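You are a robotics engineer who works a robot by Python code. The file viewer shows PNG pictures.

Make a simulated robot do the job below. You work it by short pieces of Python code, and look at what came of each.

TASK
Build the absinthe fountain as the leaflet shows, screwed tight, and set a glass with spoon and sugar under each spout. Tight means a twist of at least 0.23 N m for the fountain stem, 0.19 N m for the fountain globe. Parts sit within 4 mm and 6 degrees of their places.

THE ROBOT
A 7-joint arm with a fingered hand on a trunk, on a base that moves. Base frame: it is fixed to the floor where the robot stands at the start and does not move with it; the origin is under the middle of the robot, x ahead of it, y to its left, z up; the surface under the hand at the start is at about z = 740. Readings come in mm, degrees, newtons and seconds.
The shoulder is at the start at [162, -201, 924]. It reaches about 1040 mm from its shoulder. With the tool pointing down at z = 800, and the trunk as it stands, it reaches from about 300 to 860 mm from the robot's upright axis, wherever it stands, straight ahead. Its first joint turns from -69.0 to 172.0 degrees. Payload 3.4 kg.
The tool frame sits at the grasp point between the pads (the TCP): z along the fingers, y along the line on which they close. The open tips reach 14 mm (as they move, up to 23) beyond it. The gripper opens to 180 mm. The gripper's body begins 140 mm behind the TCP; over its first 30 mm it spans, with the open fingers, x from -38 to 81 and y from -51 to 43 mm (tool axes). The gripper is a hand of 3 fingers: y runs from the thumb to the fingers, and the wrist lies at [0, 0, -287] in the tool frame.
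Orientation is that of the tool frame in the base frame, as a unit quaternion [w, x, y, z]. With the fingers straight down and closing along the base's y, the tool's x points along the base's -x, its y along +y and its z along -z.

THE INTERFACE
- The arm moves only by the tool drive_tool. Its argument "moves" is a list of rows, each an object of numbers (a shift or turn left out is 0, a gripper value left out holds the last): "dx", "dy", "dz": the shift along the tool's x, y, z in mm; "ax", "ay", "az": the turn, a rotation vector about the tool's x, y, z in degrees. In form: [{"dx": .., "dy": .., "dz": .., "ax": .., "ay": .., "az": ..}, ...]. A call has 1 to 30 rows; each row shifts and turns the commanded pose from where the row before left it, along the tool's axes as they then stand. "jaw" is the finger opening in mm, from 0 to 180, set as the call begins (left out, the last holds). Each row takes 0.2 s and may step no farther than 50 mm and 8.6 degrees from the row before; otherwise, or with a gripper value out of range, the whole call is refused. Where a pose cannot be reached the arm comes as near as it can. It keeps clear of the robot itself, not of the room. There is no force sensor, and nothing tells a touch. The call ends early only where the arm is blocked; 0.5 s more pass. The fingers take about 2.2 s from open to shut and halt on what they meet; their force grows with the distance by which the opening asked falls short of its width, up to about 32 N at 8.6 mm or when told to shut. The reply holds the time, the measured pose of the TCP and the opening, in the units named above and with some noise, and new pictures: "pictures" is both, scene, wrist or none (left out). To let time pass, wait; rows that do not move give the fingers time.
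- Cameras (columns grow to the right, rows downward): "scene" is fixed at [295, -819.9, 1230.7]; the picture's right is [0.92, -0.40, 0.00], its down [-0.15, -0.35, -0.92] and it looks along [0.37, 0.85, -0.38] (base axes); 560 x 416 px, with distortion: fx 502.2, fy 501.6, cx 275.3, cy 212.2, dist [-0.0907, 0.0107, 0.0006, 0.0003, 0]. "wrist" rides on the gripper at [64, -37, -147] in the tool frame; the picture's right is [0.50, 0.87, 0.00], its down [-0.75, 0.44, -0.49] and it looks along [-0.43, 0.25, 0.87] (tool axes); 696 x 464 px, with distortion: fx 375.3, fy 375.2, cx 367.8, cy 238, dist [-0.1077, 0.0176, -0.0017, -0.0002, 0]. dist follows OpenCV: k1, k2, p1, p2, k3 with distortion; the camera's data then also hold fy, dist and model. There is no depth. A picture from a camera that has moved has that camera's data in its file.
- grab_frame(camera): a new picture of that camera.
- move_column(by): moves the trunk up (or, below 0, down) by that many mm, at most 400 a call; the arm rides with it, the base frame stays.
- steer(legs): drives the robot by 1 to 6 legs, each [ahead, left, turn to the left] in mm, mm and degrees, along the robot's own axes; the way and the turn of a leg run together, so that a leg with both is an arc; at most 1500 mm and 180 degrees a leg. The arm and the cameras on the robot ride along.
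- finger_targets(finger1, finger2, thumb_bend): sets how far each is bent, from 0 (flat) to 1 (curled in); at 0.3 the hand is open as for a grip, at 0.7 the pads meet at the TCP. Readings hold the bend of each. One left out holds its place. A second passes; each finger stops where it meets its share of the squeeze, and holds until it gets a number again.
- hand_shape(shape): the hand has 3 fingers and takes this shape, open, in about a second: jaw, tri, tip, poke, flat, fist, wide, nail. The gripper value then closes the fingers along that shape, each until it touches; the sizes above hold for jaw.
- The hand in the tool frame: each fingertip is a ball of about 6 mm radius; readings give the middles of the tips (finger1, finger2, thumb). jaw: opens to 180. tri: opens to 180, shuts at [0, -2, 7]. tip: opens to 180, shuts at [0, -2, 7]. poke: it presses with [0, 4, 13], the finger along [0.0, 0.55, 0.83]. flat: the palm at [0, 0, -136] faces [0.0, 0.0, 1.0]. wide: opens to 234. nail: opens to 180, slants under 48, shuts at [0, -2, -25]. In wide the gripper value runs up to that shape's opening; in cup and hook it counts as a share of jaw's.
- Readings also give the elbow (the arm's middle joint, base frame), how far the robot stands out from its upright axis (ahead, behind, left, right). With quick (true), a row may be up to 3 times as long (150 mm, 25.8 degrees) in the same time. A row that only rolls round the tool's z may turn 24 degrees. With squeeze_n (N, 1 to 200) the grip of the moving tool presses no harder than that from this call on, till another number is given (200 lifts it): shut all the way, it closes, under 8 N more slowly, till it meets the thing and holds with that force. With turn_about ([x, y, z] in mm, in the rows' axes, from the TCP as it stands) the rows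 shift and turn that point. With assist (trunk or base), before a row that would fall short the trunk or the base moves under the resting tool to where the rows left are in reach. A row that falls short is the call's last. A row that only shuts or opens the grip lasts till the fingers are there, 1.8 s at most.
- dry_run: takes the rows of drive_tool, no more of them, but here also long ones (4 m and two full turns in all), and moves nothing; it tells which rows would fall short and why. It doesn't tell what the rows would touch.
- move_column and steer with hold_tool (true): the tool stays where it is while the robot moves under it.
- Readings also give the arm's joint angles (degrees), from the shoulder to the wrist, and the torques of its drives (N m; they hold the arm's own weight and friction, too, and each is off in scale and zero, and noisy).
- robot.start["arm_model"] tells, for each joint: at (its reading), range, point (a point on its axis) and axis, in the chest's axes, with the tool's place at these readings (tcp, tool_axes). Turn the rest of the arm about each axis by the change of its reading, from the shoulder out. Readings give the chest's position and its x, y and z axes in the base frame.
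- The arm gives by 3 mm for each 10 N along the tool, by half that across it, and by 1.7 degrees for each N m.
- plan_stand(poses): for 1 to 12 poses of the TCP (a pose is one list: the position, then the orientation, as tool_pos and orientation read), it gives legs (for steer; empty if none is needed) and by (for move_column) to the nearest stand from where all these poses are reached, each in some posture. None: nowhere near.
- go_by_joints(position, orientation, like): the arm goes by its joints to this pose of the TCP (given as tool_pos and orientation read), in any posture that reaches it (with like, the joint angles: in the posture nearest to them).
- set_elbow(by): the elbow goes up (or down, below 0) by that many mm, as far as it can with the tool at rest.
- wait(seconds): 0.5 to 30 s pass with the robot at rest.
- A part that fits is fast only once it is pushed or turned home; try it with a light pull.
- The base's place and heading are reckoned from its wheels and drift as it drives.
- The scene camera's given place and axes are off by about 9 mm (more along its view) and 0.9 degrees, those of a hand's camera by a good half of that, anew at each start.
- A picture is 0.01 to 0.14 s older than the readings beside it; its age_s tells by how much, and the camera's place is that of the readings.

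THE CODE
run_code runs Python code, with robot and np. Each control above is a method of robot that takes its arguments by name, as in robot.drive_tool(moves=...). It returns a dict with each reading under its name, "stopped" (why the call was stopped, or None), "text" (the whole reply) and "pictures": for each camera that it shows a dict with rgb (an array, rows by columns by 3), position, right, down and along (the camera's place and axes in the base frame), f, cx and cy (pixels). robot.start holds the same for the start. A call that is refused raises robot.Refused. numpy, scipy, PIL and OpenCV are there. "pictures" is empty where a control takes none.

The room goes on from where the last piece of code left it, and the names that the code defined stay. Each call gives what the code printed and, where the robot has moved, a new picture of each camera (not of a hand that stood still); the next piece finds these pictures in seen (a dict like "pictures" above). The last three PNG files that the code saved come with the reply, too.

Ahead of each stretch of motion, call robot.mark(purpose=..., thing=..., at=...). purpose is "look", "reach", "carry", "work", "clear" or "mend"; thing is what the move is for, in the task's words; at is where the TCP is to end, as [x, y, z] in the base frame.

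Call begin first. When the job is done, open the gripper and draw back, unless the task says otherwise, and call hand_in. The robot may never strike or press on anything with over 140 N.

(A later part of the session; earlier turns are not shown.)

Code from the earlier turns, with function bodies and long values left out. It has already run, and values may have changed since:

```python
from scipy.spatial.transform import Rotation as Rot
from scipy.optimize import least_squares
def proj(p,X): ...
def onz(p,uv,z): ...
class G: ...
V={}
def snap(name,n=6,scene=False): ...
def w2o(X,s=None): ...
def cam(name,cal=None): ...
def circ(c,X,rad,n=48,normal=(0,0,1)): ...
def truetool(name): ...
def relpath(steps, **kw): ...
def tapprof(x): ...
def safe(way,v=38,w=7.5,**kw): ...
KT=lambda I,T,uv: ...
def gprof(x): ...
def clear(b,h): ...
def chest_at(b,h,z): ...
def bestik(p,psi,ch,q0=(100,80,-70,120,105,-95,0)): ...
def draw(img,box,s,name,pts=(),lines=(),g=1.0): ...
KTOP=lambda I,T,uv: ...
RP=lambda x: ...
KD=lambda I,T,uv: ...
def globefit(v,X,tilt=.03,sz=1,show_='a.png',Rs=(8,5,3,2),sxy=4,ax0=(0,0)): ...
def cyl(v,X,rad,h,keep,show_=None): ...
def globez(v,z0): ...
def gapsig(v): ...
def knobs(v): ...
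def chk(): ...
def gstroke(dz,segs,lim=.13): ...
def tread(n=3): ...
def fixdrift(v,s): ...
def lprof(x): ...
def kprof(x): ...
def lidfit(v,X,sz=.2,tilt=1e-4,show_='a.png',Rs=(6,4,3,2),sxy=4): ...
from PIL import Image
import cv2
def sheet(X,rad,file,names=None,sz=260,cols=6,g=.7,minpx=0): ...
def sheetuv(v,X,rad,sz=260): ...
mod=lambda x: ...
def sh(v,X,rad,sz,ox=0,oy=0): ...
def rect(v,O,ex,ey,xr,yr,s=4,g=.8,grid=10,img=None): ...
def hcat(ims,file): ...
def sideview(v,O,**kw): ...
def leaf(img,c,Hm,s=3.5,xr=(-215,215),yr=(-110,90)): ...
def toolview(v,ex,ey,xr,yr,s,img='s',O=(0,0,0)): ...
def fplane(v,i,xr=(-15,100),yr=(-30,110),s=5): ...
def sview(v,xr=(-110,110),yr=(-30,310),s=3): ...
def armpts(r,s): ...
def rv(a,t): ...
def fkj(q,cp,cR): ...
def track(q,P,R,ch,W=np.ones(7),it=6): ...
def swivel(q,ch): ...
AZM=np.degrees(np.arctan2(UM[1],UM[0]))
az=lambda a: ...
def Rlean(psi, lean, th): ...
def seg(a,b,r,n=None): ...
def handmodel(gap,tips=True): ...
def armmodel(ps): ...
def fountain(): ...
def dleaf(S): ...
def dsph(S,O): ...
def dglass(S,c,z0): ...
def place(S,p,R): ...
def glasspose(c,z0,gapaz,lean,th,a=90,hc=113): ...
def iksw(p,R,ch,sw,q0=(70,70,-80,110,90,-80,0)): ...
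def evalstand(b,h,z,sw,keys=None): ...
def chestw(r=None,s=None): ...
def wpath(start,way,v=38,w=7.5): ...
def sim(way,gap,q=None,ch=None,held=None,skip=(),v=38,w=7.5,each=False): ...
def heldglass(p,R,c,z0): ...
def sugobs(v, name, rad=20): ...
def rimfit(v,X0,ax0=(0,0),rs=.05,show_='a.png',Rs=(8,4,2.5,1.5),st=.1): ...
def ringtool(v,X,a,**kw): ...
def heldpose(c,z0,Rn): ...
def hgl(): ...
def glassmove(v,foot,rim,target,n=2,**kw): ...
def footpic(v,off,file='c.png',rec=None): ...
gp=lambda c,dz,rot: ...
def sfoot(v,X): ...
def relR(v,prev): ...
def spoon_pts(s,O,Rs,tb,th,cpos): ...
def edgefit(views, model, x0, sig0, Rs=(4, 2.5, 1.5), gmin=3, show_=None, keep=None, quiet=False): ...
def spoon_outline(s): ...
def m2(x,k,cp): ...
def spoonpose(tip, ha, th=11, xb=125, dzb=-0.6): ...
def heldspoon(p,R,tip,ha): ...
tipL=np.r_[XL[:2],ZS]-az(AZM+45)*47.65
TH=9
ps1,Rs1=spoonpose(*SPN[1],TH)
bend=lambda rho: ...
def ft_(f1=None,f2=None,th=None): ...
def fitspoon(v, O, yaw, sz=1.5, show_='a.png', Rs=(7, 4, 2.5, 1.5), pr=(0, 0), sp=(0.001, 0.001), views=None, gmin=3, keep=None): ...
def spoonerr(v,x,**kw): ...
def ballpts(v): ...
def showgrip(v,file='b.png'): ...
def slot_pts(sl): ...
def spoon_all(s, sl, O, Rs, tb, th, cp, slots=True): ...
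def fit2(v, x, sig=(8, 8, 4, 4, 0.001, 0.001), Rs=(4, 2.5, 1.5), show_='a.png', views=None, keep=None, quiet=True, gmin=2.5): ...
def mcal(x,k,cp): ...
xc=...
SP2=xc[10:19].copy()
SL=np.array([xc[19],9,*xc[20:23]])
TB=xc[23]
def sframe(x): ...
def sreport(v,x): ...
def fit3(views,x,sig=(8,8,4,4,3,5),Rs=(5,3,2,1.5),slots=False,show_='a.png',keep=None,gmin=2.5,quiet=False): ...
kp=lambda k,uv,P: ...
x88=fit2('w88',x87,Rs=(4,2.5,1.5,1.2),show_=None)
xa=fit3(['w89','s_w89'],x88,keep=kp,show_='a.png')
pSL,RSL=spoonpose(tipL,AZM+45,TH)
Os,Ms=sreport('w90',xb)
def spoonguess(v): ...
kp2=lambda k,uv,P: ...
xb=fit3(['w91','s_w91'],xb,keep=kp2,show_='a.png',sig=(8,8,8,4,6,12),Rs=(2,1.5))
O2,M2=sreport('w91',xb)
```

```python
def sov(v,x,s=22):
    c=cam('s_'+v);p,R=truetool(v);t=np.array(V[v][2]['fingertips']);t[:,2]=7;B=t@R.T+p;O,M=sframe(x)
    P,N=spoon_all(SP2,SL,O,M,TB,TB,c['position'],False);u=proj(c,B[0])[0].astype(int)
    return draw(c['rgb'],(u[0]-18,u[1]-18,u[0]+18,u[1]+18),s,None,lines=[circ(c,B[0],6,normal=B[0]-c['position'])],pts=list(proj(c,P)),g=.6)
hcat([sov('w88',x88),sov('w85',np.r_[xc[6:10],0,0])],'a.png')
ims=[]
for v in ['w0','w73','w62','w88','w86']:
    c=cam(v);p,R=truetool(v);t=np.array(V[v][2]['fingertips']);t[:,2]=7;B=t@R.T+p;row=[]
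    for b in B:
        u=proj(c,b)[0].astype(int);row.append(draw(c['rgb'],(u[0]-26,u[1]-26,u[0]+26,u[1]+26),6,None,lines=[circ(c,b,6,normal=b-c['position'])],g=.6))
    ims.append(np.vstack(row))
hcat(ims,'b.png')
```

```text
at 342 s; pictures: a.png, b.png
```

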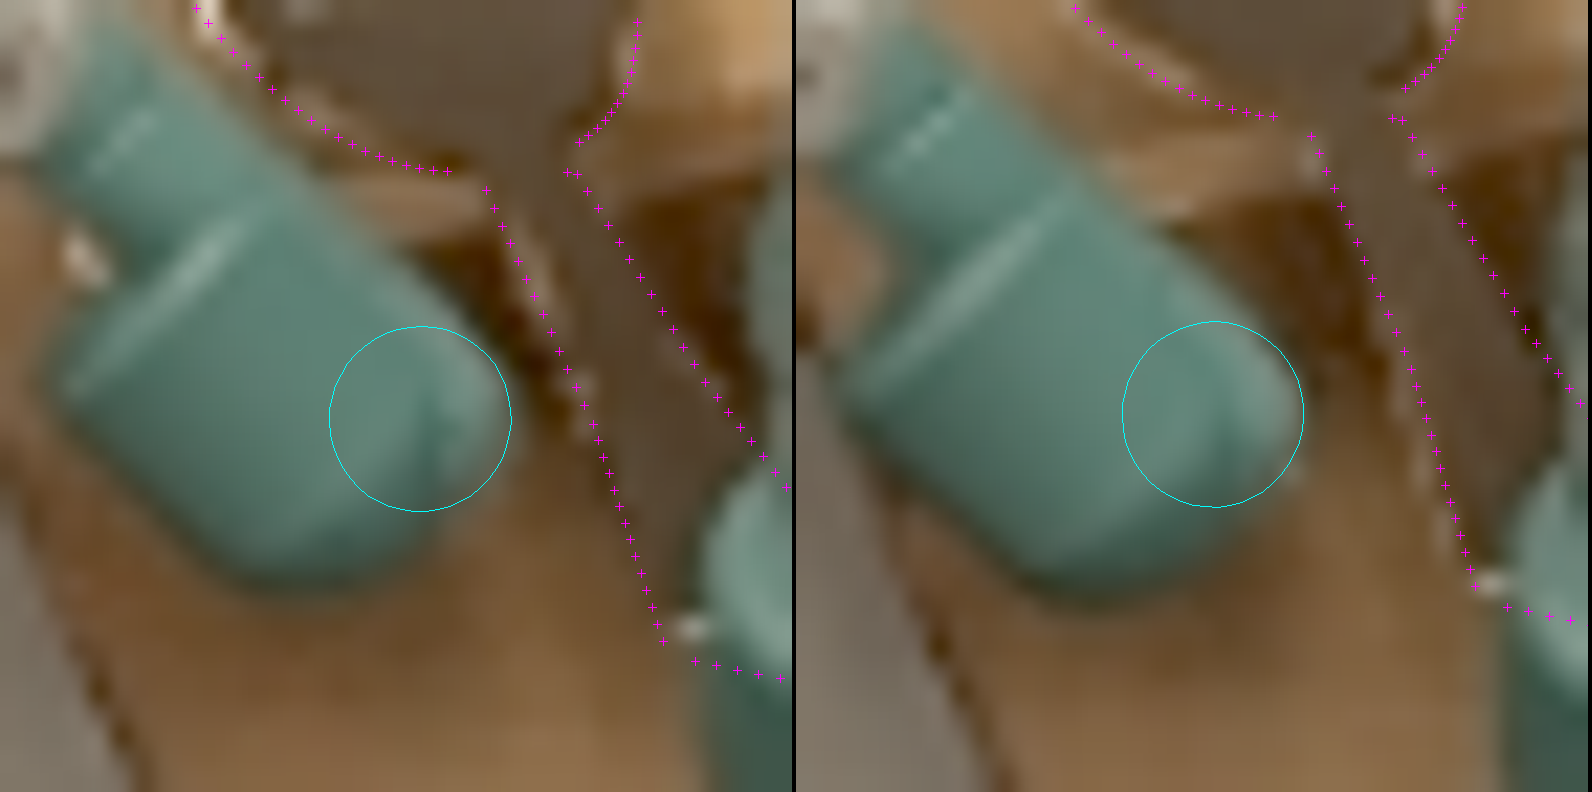

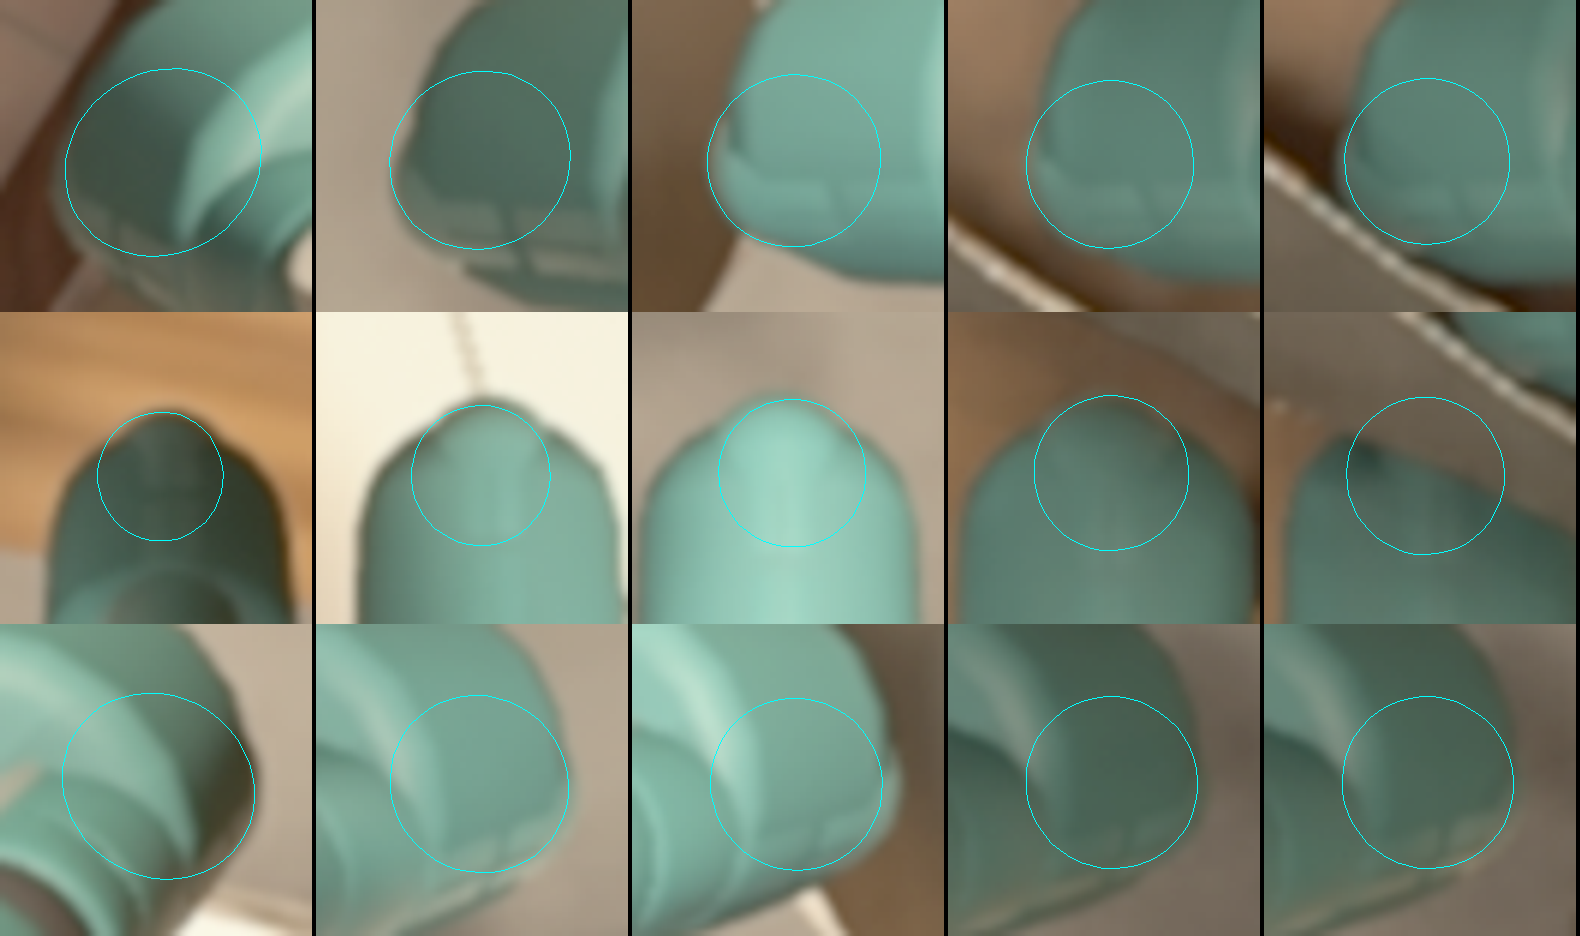

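```python
robot.mark(purpose='mend',thing='spoon',at=[float(x) for x in w2o(ps1+[0,0,3])])
r=relpath([([0,0,-8],1),([0,0,-4],1)])
r=ft_(14.5,14.5,33)
snap('w92',12,True)
xa=fit3(['w92','s_w92'],x88,keep=kp2,show_='a.png',sig=(8,8,4,4,.01,.01));sreport('w92',xa)
x92=fit2('w92',xa,Rs=(2.5,1.5,1.2),show_=None);sreport('w92',x92);
```

```text
t 342.6 world [ 509.81 -255.86  771.73] err [1.08 0.44 0.59] psi 3.1 roterr [ 0.35 -0.17 -0.08] gap 23.9 
  q [65.6, 52.7, -110.2, 71.0, 76.5, -52.3, -57.2] tau [19.24, 5.39, 6.42, -0.83, -0.7, -0.05, -0.14] elbow [223.2, -218.3, 1290.6] 
  tips [[10.0, 6.3, 6.9], [-10.3, 6.1, 6.4], [0.1, -30.8, 6.9]] 
  dF [-2.29  0.66  3.37  0.1  -0.34  0.01]
t 343.4 q7 -57.1 tau7 -0.09 gap 28.1 rad [16.8 15.7 33.7] lat [ 0.1 -0.3 -0.5] tipz [7.3 7.2 7.2] pos [510.7, -253.6, 772.7] 
  bend [0.66, 0.66, 0.58] fingers
fit [ 515.13 -128.13  761.27  267.64   -0.      0.  ] 
 +- [0.14 0.1  0.23 0.06 0.01 0.01] rms 0.45 [128, 101]
spoon [ 515.13 -128.13  761.27  267.64   -0.      0.  ] 
balls in spoon [[120.4, -14.4, 1.8], [121.1, 13.6, 2.0], [162.3, 0.1, 8.6]] 
in tool [  1.6 127.9 -10. ] [-0.01 -0.99  0.16] [-0.   -0.16 -0.99]
spoon [ 515.41 -128.18  760.95  267.56   -0.      0.  ] 
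balls in spoon [[120.4, -14.5, 2.1], [121.1, 13.5, 2.3], [162.2, 0.0, 8.9]] 
in tool [  1.3 127.9  -9.7] [-0.01 -0.99  0.16] [-0.   -0.16 -0.99]
at 343 s; pictures: scene, wrist, a.png
```

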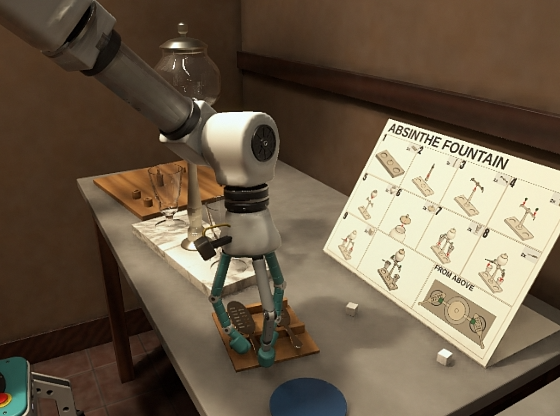

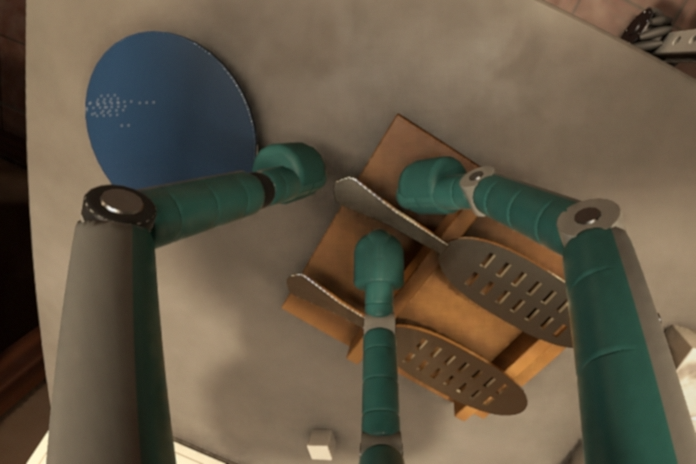

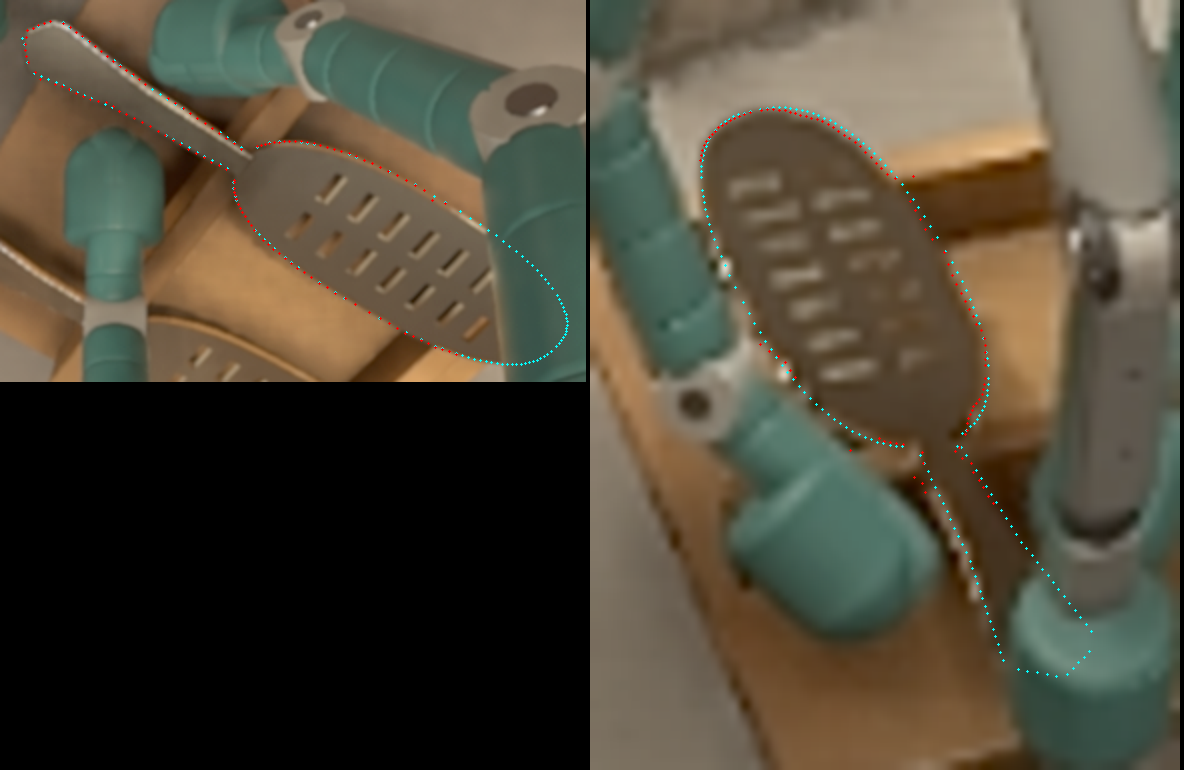

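```python
r=relpath([([0,0,-1.0],1)])
snap('w93',10,True)
x93=fit2('w93',x92,Rs=(3,2,1.5,1.2),show_=None);O,M=sreport('w93',x93)
if -11.6<O[2]<-10.0:
    r=ft_(9.2,9.2,26.8)
    snap('w94',12,True)
    xb=fit3(['w94','s_w94'],x93+[0,-1,0,0,0,0],keep=kp2,show_='a.png');Os,Ms=sreport('w94',xb)
    Image.fromarray(np.vstack([rect(v,x93[:3]+[0,0,1.3],az(x93[3]),az(x93[3]+90),(-5,175),(-25,25),s=8) for v in ('w93','w94')])).save('c.png')
    hcat([draw(V[v][0]['rgb'],(215,290,285,365),10,None,g=.7) for v in('s_w93','s_w94')],'b.png')
```

```text
t 344.0 world [ 508.24 -255.58  771.32] err [-0.49  0.72  1.17] psi 3.1 roterr [ 0.31 -0.05 -0.06] gap 27.8 
  q [65.5, 52.7, -110.2, 71.0, 76.4, -52.3, -57.1] tau [19.28, 5.51, 6.17, -0.95, -0.64, -0.04, -0.12] elbow [223.7, -218.3, 1288.6] 
  tips [[14.5, 8.5, 7.3], [-13.4, 7.7, 6.7], [-0.5, -33.7, 7.2]] 
  dF [-4.03  1.2   4.36 -0.01 -0.94  0.12]
spoon [ 515.1  -126.96  759.13  268.04   -0.      0.  ] 
balls in spoon [[121.2, -16.8, 3.7], [122.5, 11.1, 4.3], [163.2, -2.7, 10.4]] 
in tool [  0.2 129.1  -8.3] [-0.02 -0.99  0.16] [ 0.   -0.16 -0.99]
at 344 s; pictures: scene, wrist
```

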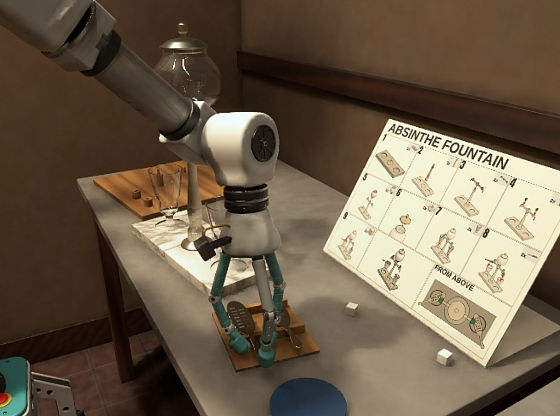

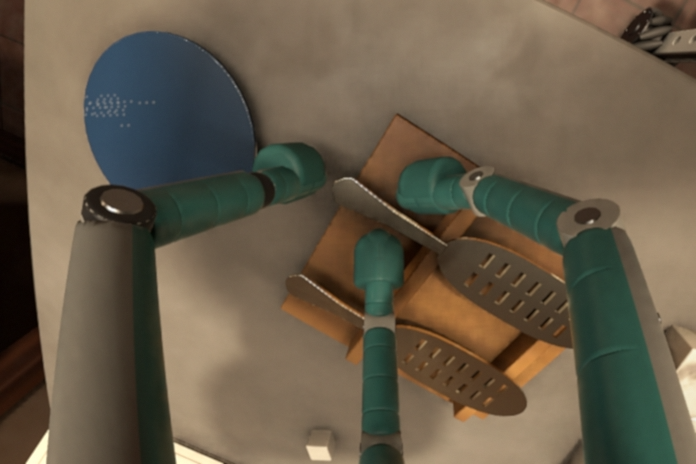

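```python
def lk(a,b,pts,win=21):
    ga,gb=[cv2.cvtColor(V[v][0]['rgb'],cv2.COLOR_RGB2GRAY).astype(np.float32) for v in(a,b)]
    nm=lambda g:np.clip(128+400*(g-cv2.GaussianBlur(g,(0,0),6))/(cv2.GaussianBlur(g,(0,0),12)+15),0,255).astype(np.uint8)
    p0=np.array(pts,np.float32).reshape(-1,1,2);p1,st,er=cv2.calcOpticalFlowPyrLK(nm(ga),nm(gb),p0,None,winSize=(win,win),maxLevel=2,criteria=(3,60,.001));return p1.reshape(-1,2),st.ravel()>0
def relview(ref,v,feats,sig=np.array([3,3,3,.3,.3,.3])):
    # feats: (uv in ref, z); sets the view correction of v so that it agrees with ref
    X=np.array([onz(cam(ref),u,z) for u,z in feats]);uv,ok=lk(ref,v,[u for u,z in feats])
    def res(d):
        G.cal['view'][v]=d;return np.r_[((proj(cam(v),X)-uv)[ok]/.15).ravel(),d/sig]
    o=least_squares(res,np.zeros(6),loss='cauchy');res(o.x);print(v,'tool',truetool(v)[0].round(2),'rel',(truetool(v)[0]-truetool(ref)[0]).round(2),'res',np.median(np.abs(o.fun[:-6])*.15).round(2))
FE=[((397,116),743.2),((283,308),743.2),((288,280),761.5),((304,276),761.5),((437,358),761.5),((454,370),761.5),((472,381),761.5),((420,362),761.5),((524,397),761.5),((456,417),758),((306,432),753.7),((331,433),753.7),((640,35),0),((348,364),743.2)]
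FE=[f for f in FE if f[1]>0]
for v in ['w87','w89','w90','w92','w93']: relview('w88',v,FE)
x93=fit2('w93',np.r_[x92[:3]+truetool('w92')[0]*0,x92[3:]]+[-.3,.6,-.4,0,0,0],Rs=(2.5,1.5,1.2),show_=None);sreport('w93',x93)
xa=fit3(['w93','s_w93'],x88,keep=kp2,show_=None,sig=(8,8,4,4,.01,.01));sreport('w93',xa);
```

```text
w87 tool [ 508.33 -255.48  767.83] rel [-0.36 -0.48 -2.26] res 0.07
w89 tool [ 508.98 -254.94  770.37] rel [0.29 0.06 0.27] res 0.09
w90 tool [ 508.91 -255.06  770.14] rel [ 0.22 -0.06  0.04] res 0.1
w92 tool [ 509.38 -256.06  771.41] rel [ 0.68 -1.06  1.31] res 0.08
w93 tool [ 509.13 -255.61  770.35] rel [ 0.43 -0.62  0.25] res 0.08
spoon [ 514.82 -128.42  760.63  267.5    -0.      0.  ] 
balls in spoon [[119.9, -14.6, 1.2], [120.9, 13.3, 1.9], [161.7, 0.0, 7.9]] 
in tool [  1.2 127.3 -10.3] [-0.01 -0.99  0.16] [-0.   -0.16 -0.99]
fit [ 514.56 -128.41  761.12  267.55   -0.      0.  ] 
 +- [0.13 0.09 0.2  0.06 0.01 0.01] rms 0.36 [128, 97]
spoon [ 514.56 -128.41  761.12  267.55   -0.      0.  ] 
balls in spoon [[119.9, -14.4, 0.7], [120.9, 13.5, 1.4], [161.7, 0.1, 7.4]] 
in tool [  1.5 127.2 -10.8] [-0.01 -0.99  0.16] [-0.   -0.16 -0.99]
at 344 s; pictures: none, as the robot has not moved
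```

```python
r=ft_(9.2,9.2,26.8)
snap('w94',12,True);relview('w88','w94',FE)
xb=fit3(['w94','s_w94'],x93+[0,-1.5,0,0,0,0],keep=kp2,show_='a.png');Os,Ms=sreport('w94',xb)
Image.fromarray(np.vstack([rect(v,x93[:3]+[0,0,1.3],az(x93[3]),az(x93[3]+90),(-5,175),(-25,25),s=8) for v in ('w93','w94')])).save('c.png')
hcat([draw(V[v][0]['rgb'],(215,290,285,365),10,None,g=.7) for v in('s_w93','s_w94')],'b.png')
```

```text
t 345.0 q7 -57.1 tau7 -0.07 gap 20.5 rad [11.4 11.4 28.6] lat [-0.7  0.8  0.3] tipz [7.1 6.7 7. ] pos [511.2, -253.2, 771.4] 
  bend [0.68, 0.68, 0.6] fingers
w94 tool [ 509.19 -255.51  769.88] rel [ 0.5  -0.51 -0.22] res 0.08
fit [ 515.93 -130.1   760.83  266.96   -0.26    0.48] 
 +- [0.14 0.16 0.26 0.11 0.27 0.57] rms 0.34 [107, 83]
spoon [ 515.93 -130.1   760.83  266.96   -0.26    0.48] 
balls in spoon [[121.6, -10.3, 0.8], [121.7, 10.2, 1.0], [155.0, -0.3, 5.8]] 
in tool [  0.1 125.5 -10.4] [-0.   -0.99  0.15] [ 0.01 -0.15 -0.99]
at 345 s; pictures: scene, wrist, a.png, c.png, b.png
```

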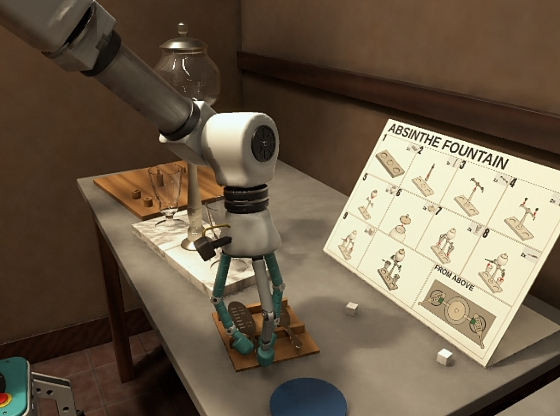

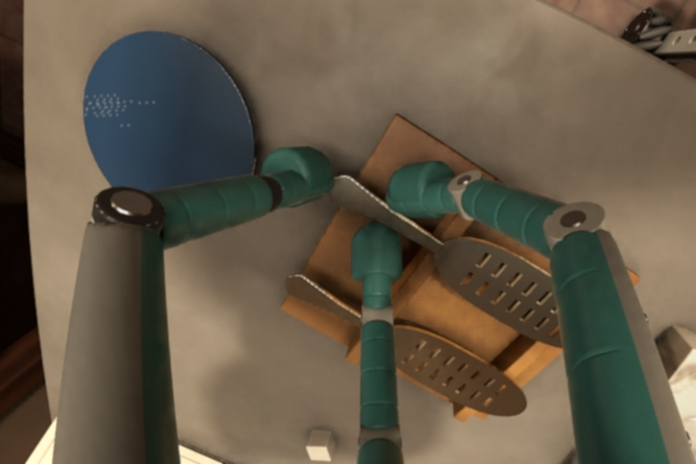

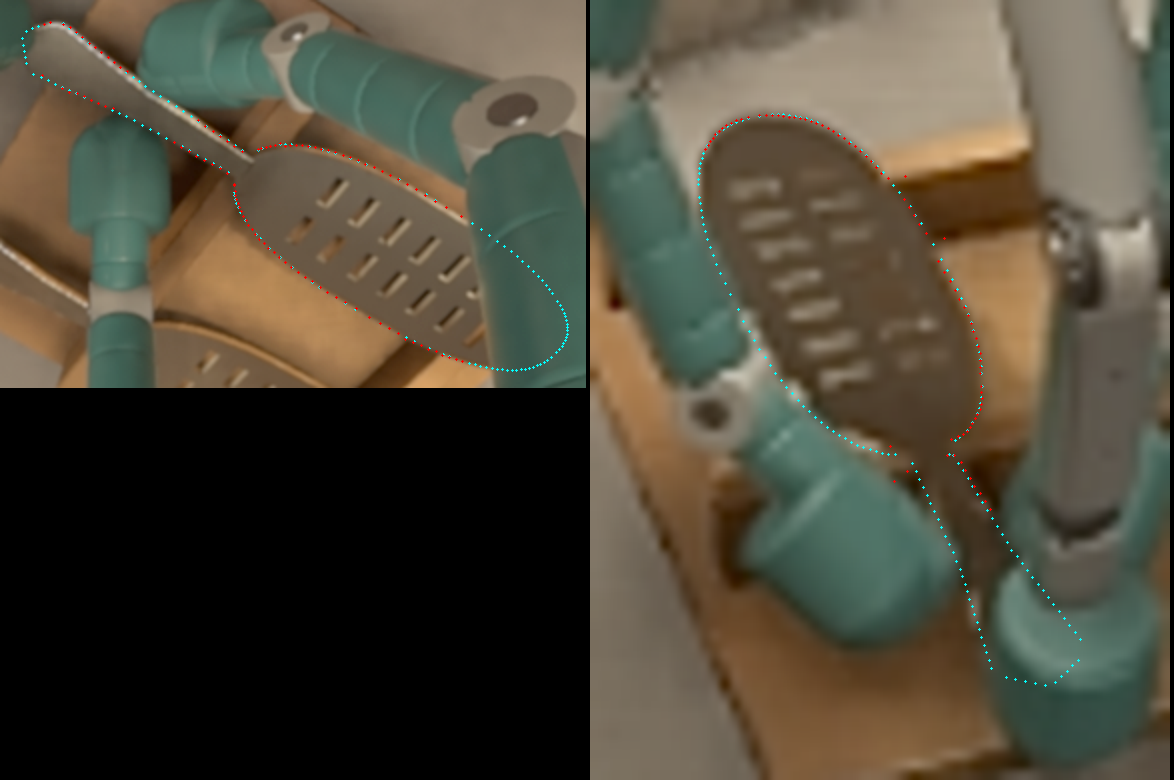

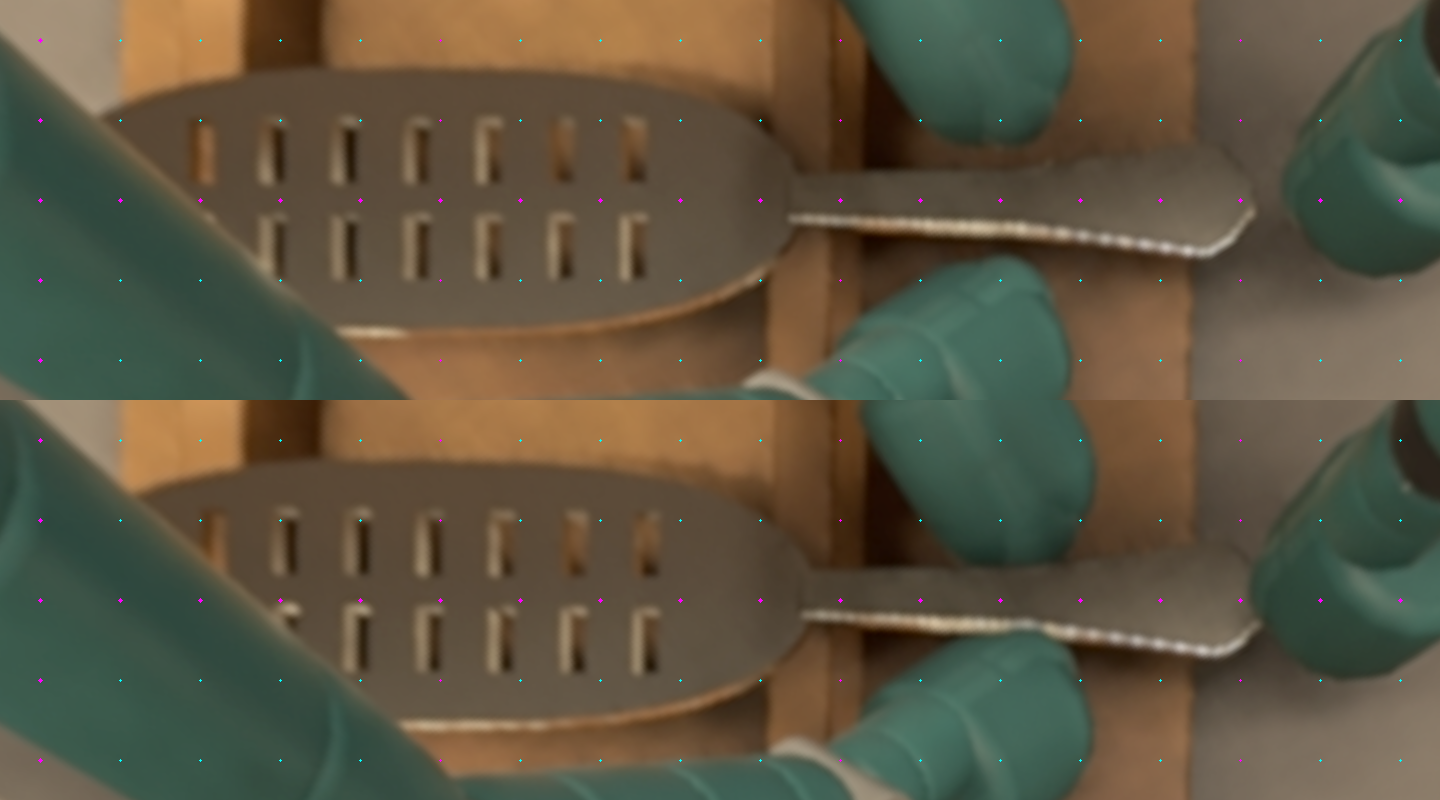

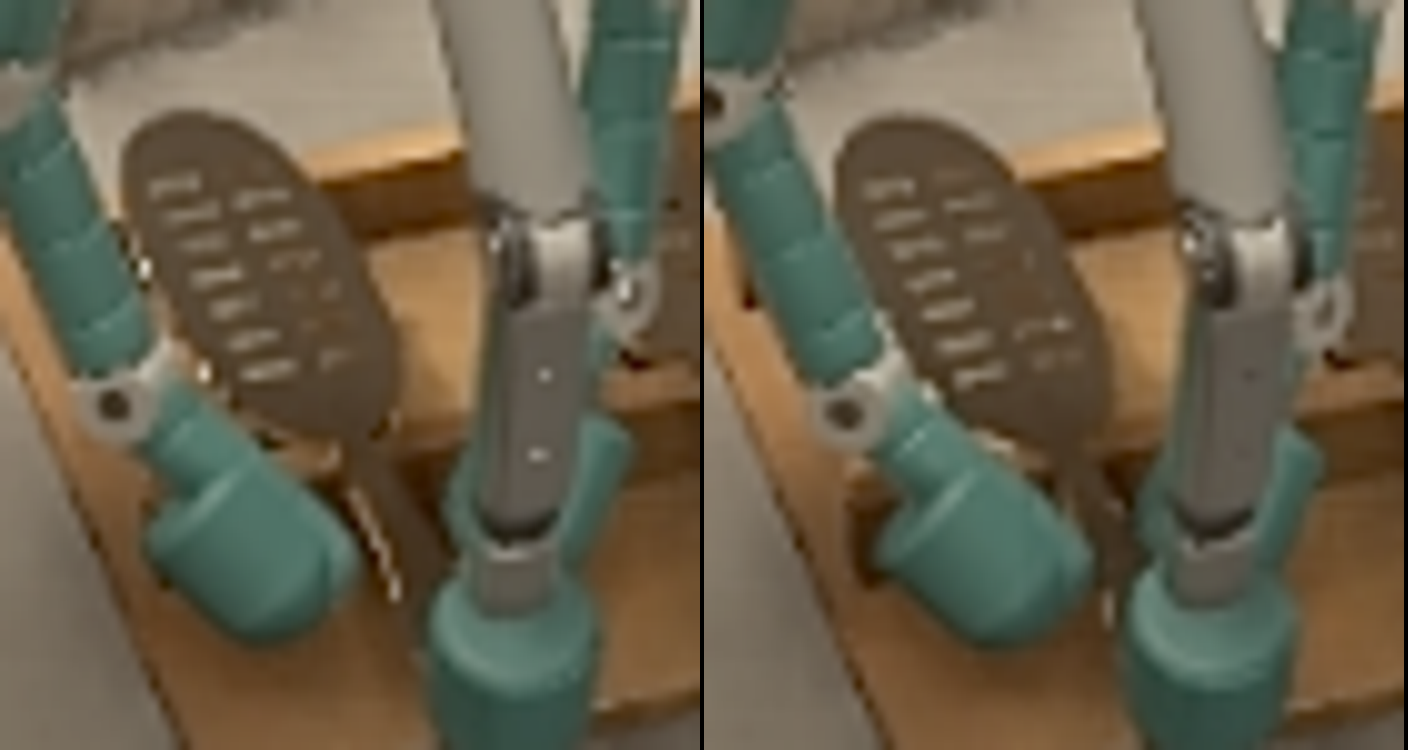

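```python
robot.mark(purpose='carry',thing='spoon',at=[float(x) for x in w2o(pSL)])
r=relpath([([0,0,4],1),([0,0,6],1)])
snap('w95',12,True);relview('w88','w95',FE)
g=spoonguess('w95');best=None
for dp in (0,-2.5,-5):
    x=fit3(['w95','s_w95'],g+[0,0,122*np.sin(np.radians(dp)),0,dp,0],keep=kp2,show_='a.png' if dp==-2.5 else None,sig=(8,8,8,4,6,10),Rs=(4,3,2,1.5))
hcat([draw(V[v][0]['rgb'],(310,150,580,350),3,None,g=.7) for v in('w94','w95')],'b.png')
hcat([draw(V[v][0]['rgb'],(215,285,285,365),10,None,g=.7) for v in('s_w94','s_w95')],'c.png')
```

```text
t 345.9 world [ 506.98 -254.55  779.47] err [-1.75  1.75 -0.68] psi 3.0 roterr [ 0.42 -0.14 -0.18] gap 20.5 
  q [66.3, 53.8, -110.0, 73.0, 75.7, -53.2, -56.4] tau [20.22, 6.26, 6.48, 0.02, -0.6, -0.19, -0.12] elbow [219.0, -223.7, 1299.3] 
  tips [[10.8, 5.0, 7.8], [-10.0, 3.8, 6.6], [0.2, -29.5, 7.1]] 
  dF [ 2.83 -1.15 -3.16  0.04  0.63 -0.15]
w95 tool [ 508.51 -255.33  780.76] rel [-0.18 -0.33 10.66] res 0.18
fit [ 513.22 -130.25  770.2   267.6    -1.36    1.37] 
 +- [0.14 0.26 0.31 0.17 0.38 0.76] rms 0.32 [109, 76]
fit [ 513.22 -130.25  770.2   267.6    -1.37    1.37] 
 +- [0.14 0.26 0.31 0.17 0.38 0.76] rms 0.32 [109, 76]
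fit [ 513.22 -130.25  770.2   267.6    -1.38    1.36] 
 +- [0.14 0.26 0.31 0.17 0.38 0.76] rms 0.33 [109, 76]
at 346 s; pictures: scene, wrist, a.png, b.png, c.png
```

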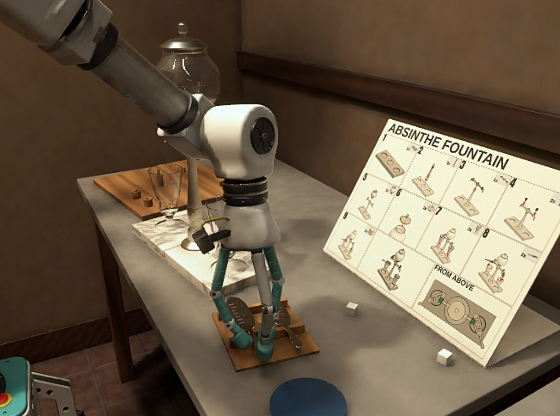

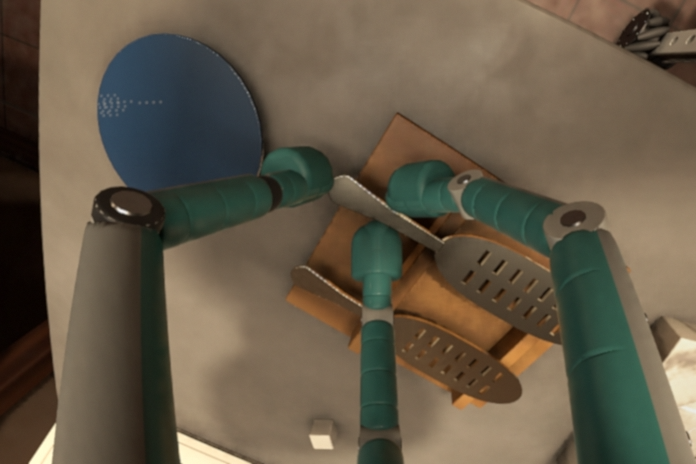

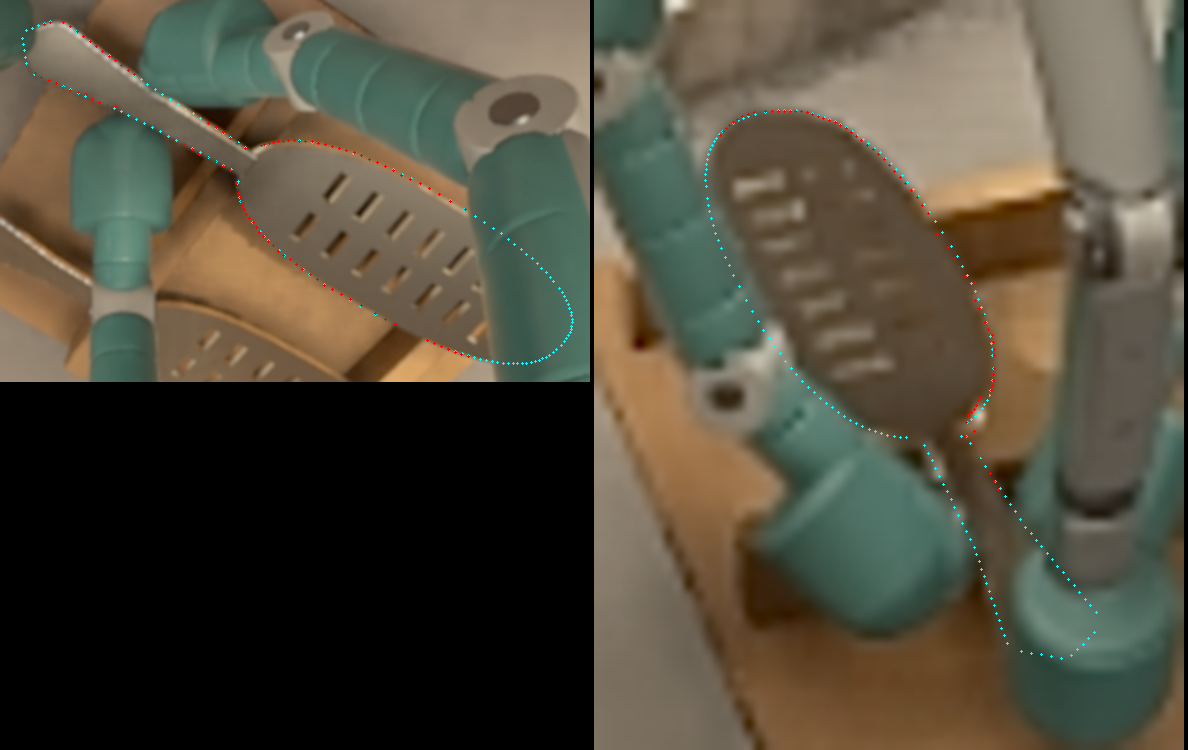

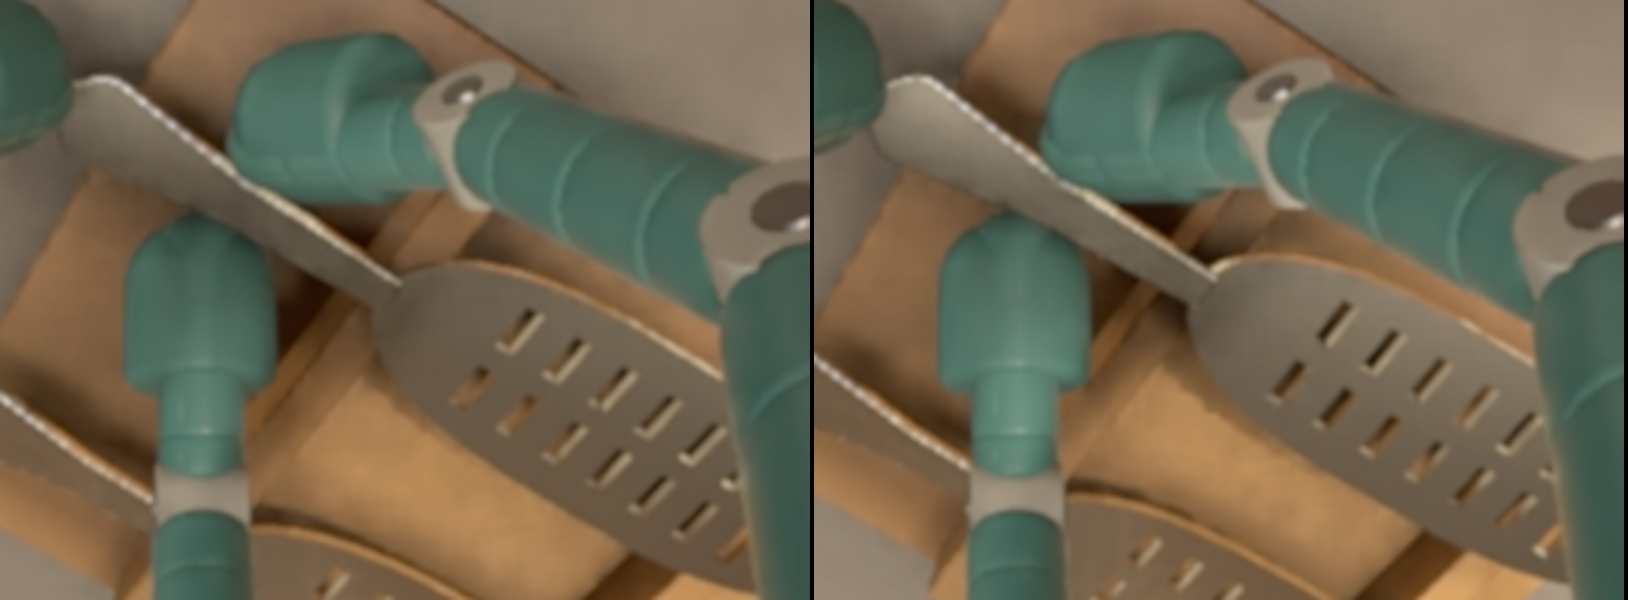

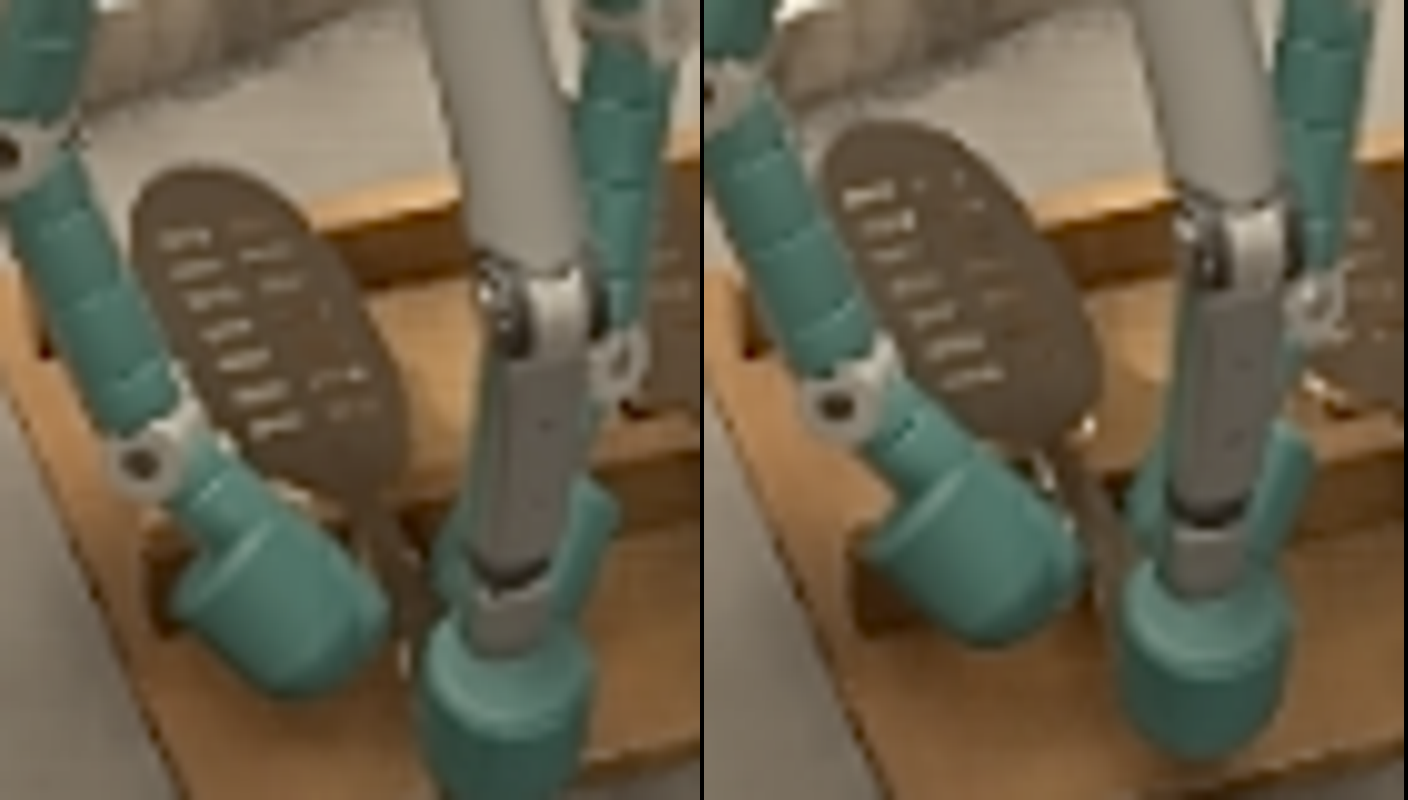

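```python
Os,Ms=sreport('w95',x)
def fit4(views,O0,M0,slots=True,Rs=(3,2,1.5,1.2),show_='a.png',sp=.6,sr=4,x0=None,keep=None,gmin=2.5,quiet=True):
    p,R=truetool(views[0]);Pp=O0+M0@[121.6,0,.6]
    def pose(x):
        M=M0@Rot.from_rotvec(x[3:],degrees=True).as_matrix();return Pp+x[:3]-M@[121.6,0,.6],M
    def m(x,k,cp):
        O,M=pose(x);return spoon_all(SP2,SL,p+R@O,R@M,TB,TB,cp,slots and k[0][0]=='w')
    x=edgefit([(u,1) for u in views],m,np.zeros(6) if x0 is None else np.array(x0,float),np.array([sp]*3+[sr]*3),Rs=Rs,show_=show_,gmin=gmin,keep=keep or kp2,quiet=quiet)
    O,M=pose(x);e=Rot.from_matrix(R@M).as_euler('ZXY',degrees=True)
    print(views,'change',x.round(2),'centre',(p+R@(O+M@[47.5,0,0])).round(1),'yaw %.1f pitch %.1f roll %.1f'%(e[0]%360,e[2],e[1]));return O,M
fit4(['w95'],Os,Ms,show_=None);fit4(['w95'],Os,Ms,slots=False,show_=None)
r=relpath([([0,0,6],1),([-1,0,24],3),([0,0,5],1)])
snap('w96',12,True)
fit4(['w96'],Os,Ms);fit4(['w96'],Os,Ms,slots=False,show_=None);fit4(['w96','s_w96'],Os,Ms,slots=False,show_=None,sp=1.2)
hcat([draw(V[v][0]['rgb'],(310,150,580,350),3,None,g=.7) for v in('w95','w96')],'b.png')
```

```text
spoon [ 513.22 -130.25  770.2   267.6    -1.38    1.36] 
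balls in spoon [[121.4, -10.2, -0.6], [122.6, 10.6, 0.2], [155.6, 0.2, 4.5]] 
in tool [  1.9 125.2  -9.5] [-0.01 -0.99  0.14] [ 0.03 -0.14 -0.99]
['w95'] change [-0.43  0.36  1.1   0.94  0.3   0.08] centre [ 511.5 -177.5  770.6] yaw 267.7 pitch -1.1 roll 2.3
['w95'] change [-0.28  0.26  0.72  0.63  0.19  0.04] centre [ 511.4 -177.6  770.8] yaw 267.7 pitch -1.2 roll 2.0
t 347.2 world [ 506.38 -254.45  813.22] err [-1.34  1.85 -1.93] psi 3.0 roterr [ 0.39 -0.18 -0.18] gap 20.5 
  q [69.2, 57.2, -109.0, 78.5, 74.7, -56.9, -55.4] tau [19.46, 5.86, 7.49, 0.0, -0.57, -0.29, -0.11] elbow [210.8, -234.3, 1314.3] 
  tips [[10.8, 5.0, 7.8], [-10.0, 3.8, 6.6], [0.2, -29.5, 7.1]] 
  dF [-1.34 -0.22  0.05  0.02 -0.5   0.09]
['w96'] change [-1.31  1.27  3.33  0.17  1.12  0.28] centre [ 510.  -176.1  801.8] yaw 267.9 pitch -0.3 roll 1.8
['w96'] change [-0.1   0.42 -0.1  -0.86 -0.33 -0.11] centre [ 509.3 -176.4  803.4] yaw 267.5 pitch -1.7 roll 0.8
['w96', 's_w96'] change [-1.43  1.56  3.44  0.16  1.71  0.52] centre [ 509.8 -175.8  802.4] yaw 268.2 pitch 0.3 roll 1.8
at 347 s; pictures: scene, wrist, a.png, b.png
```

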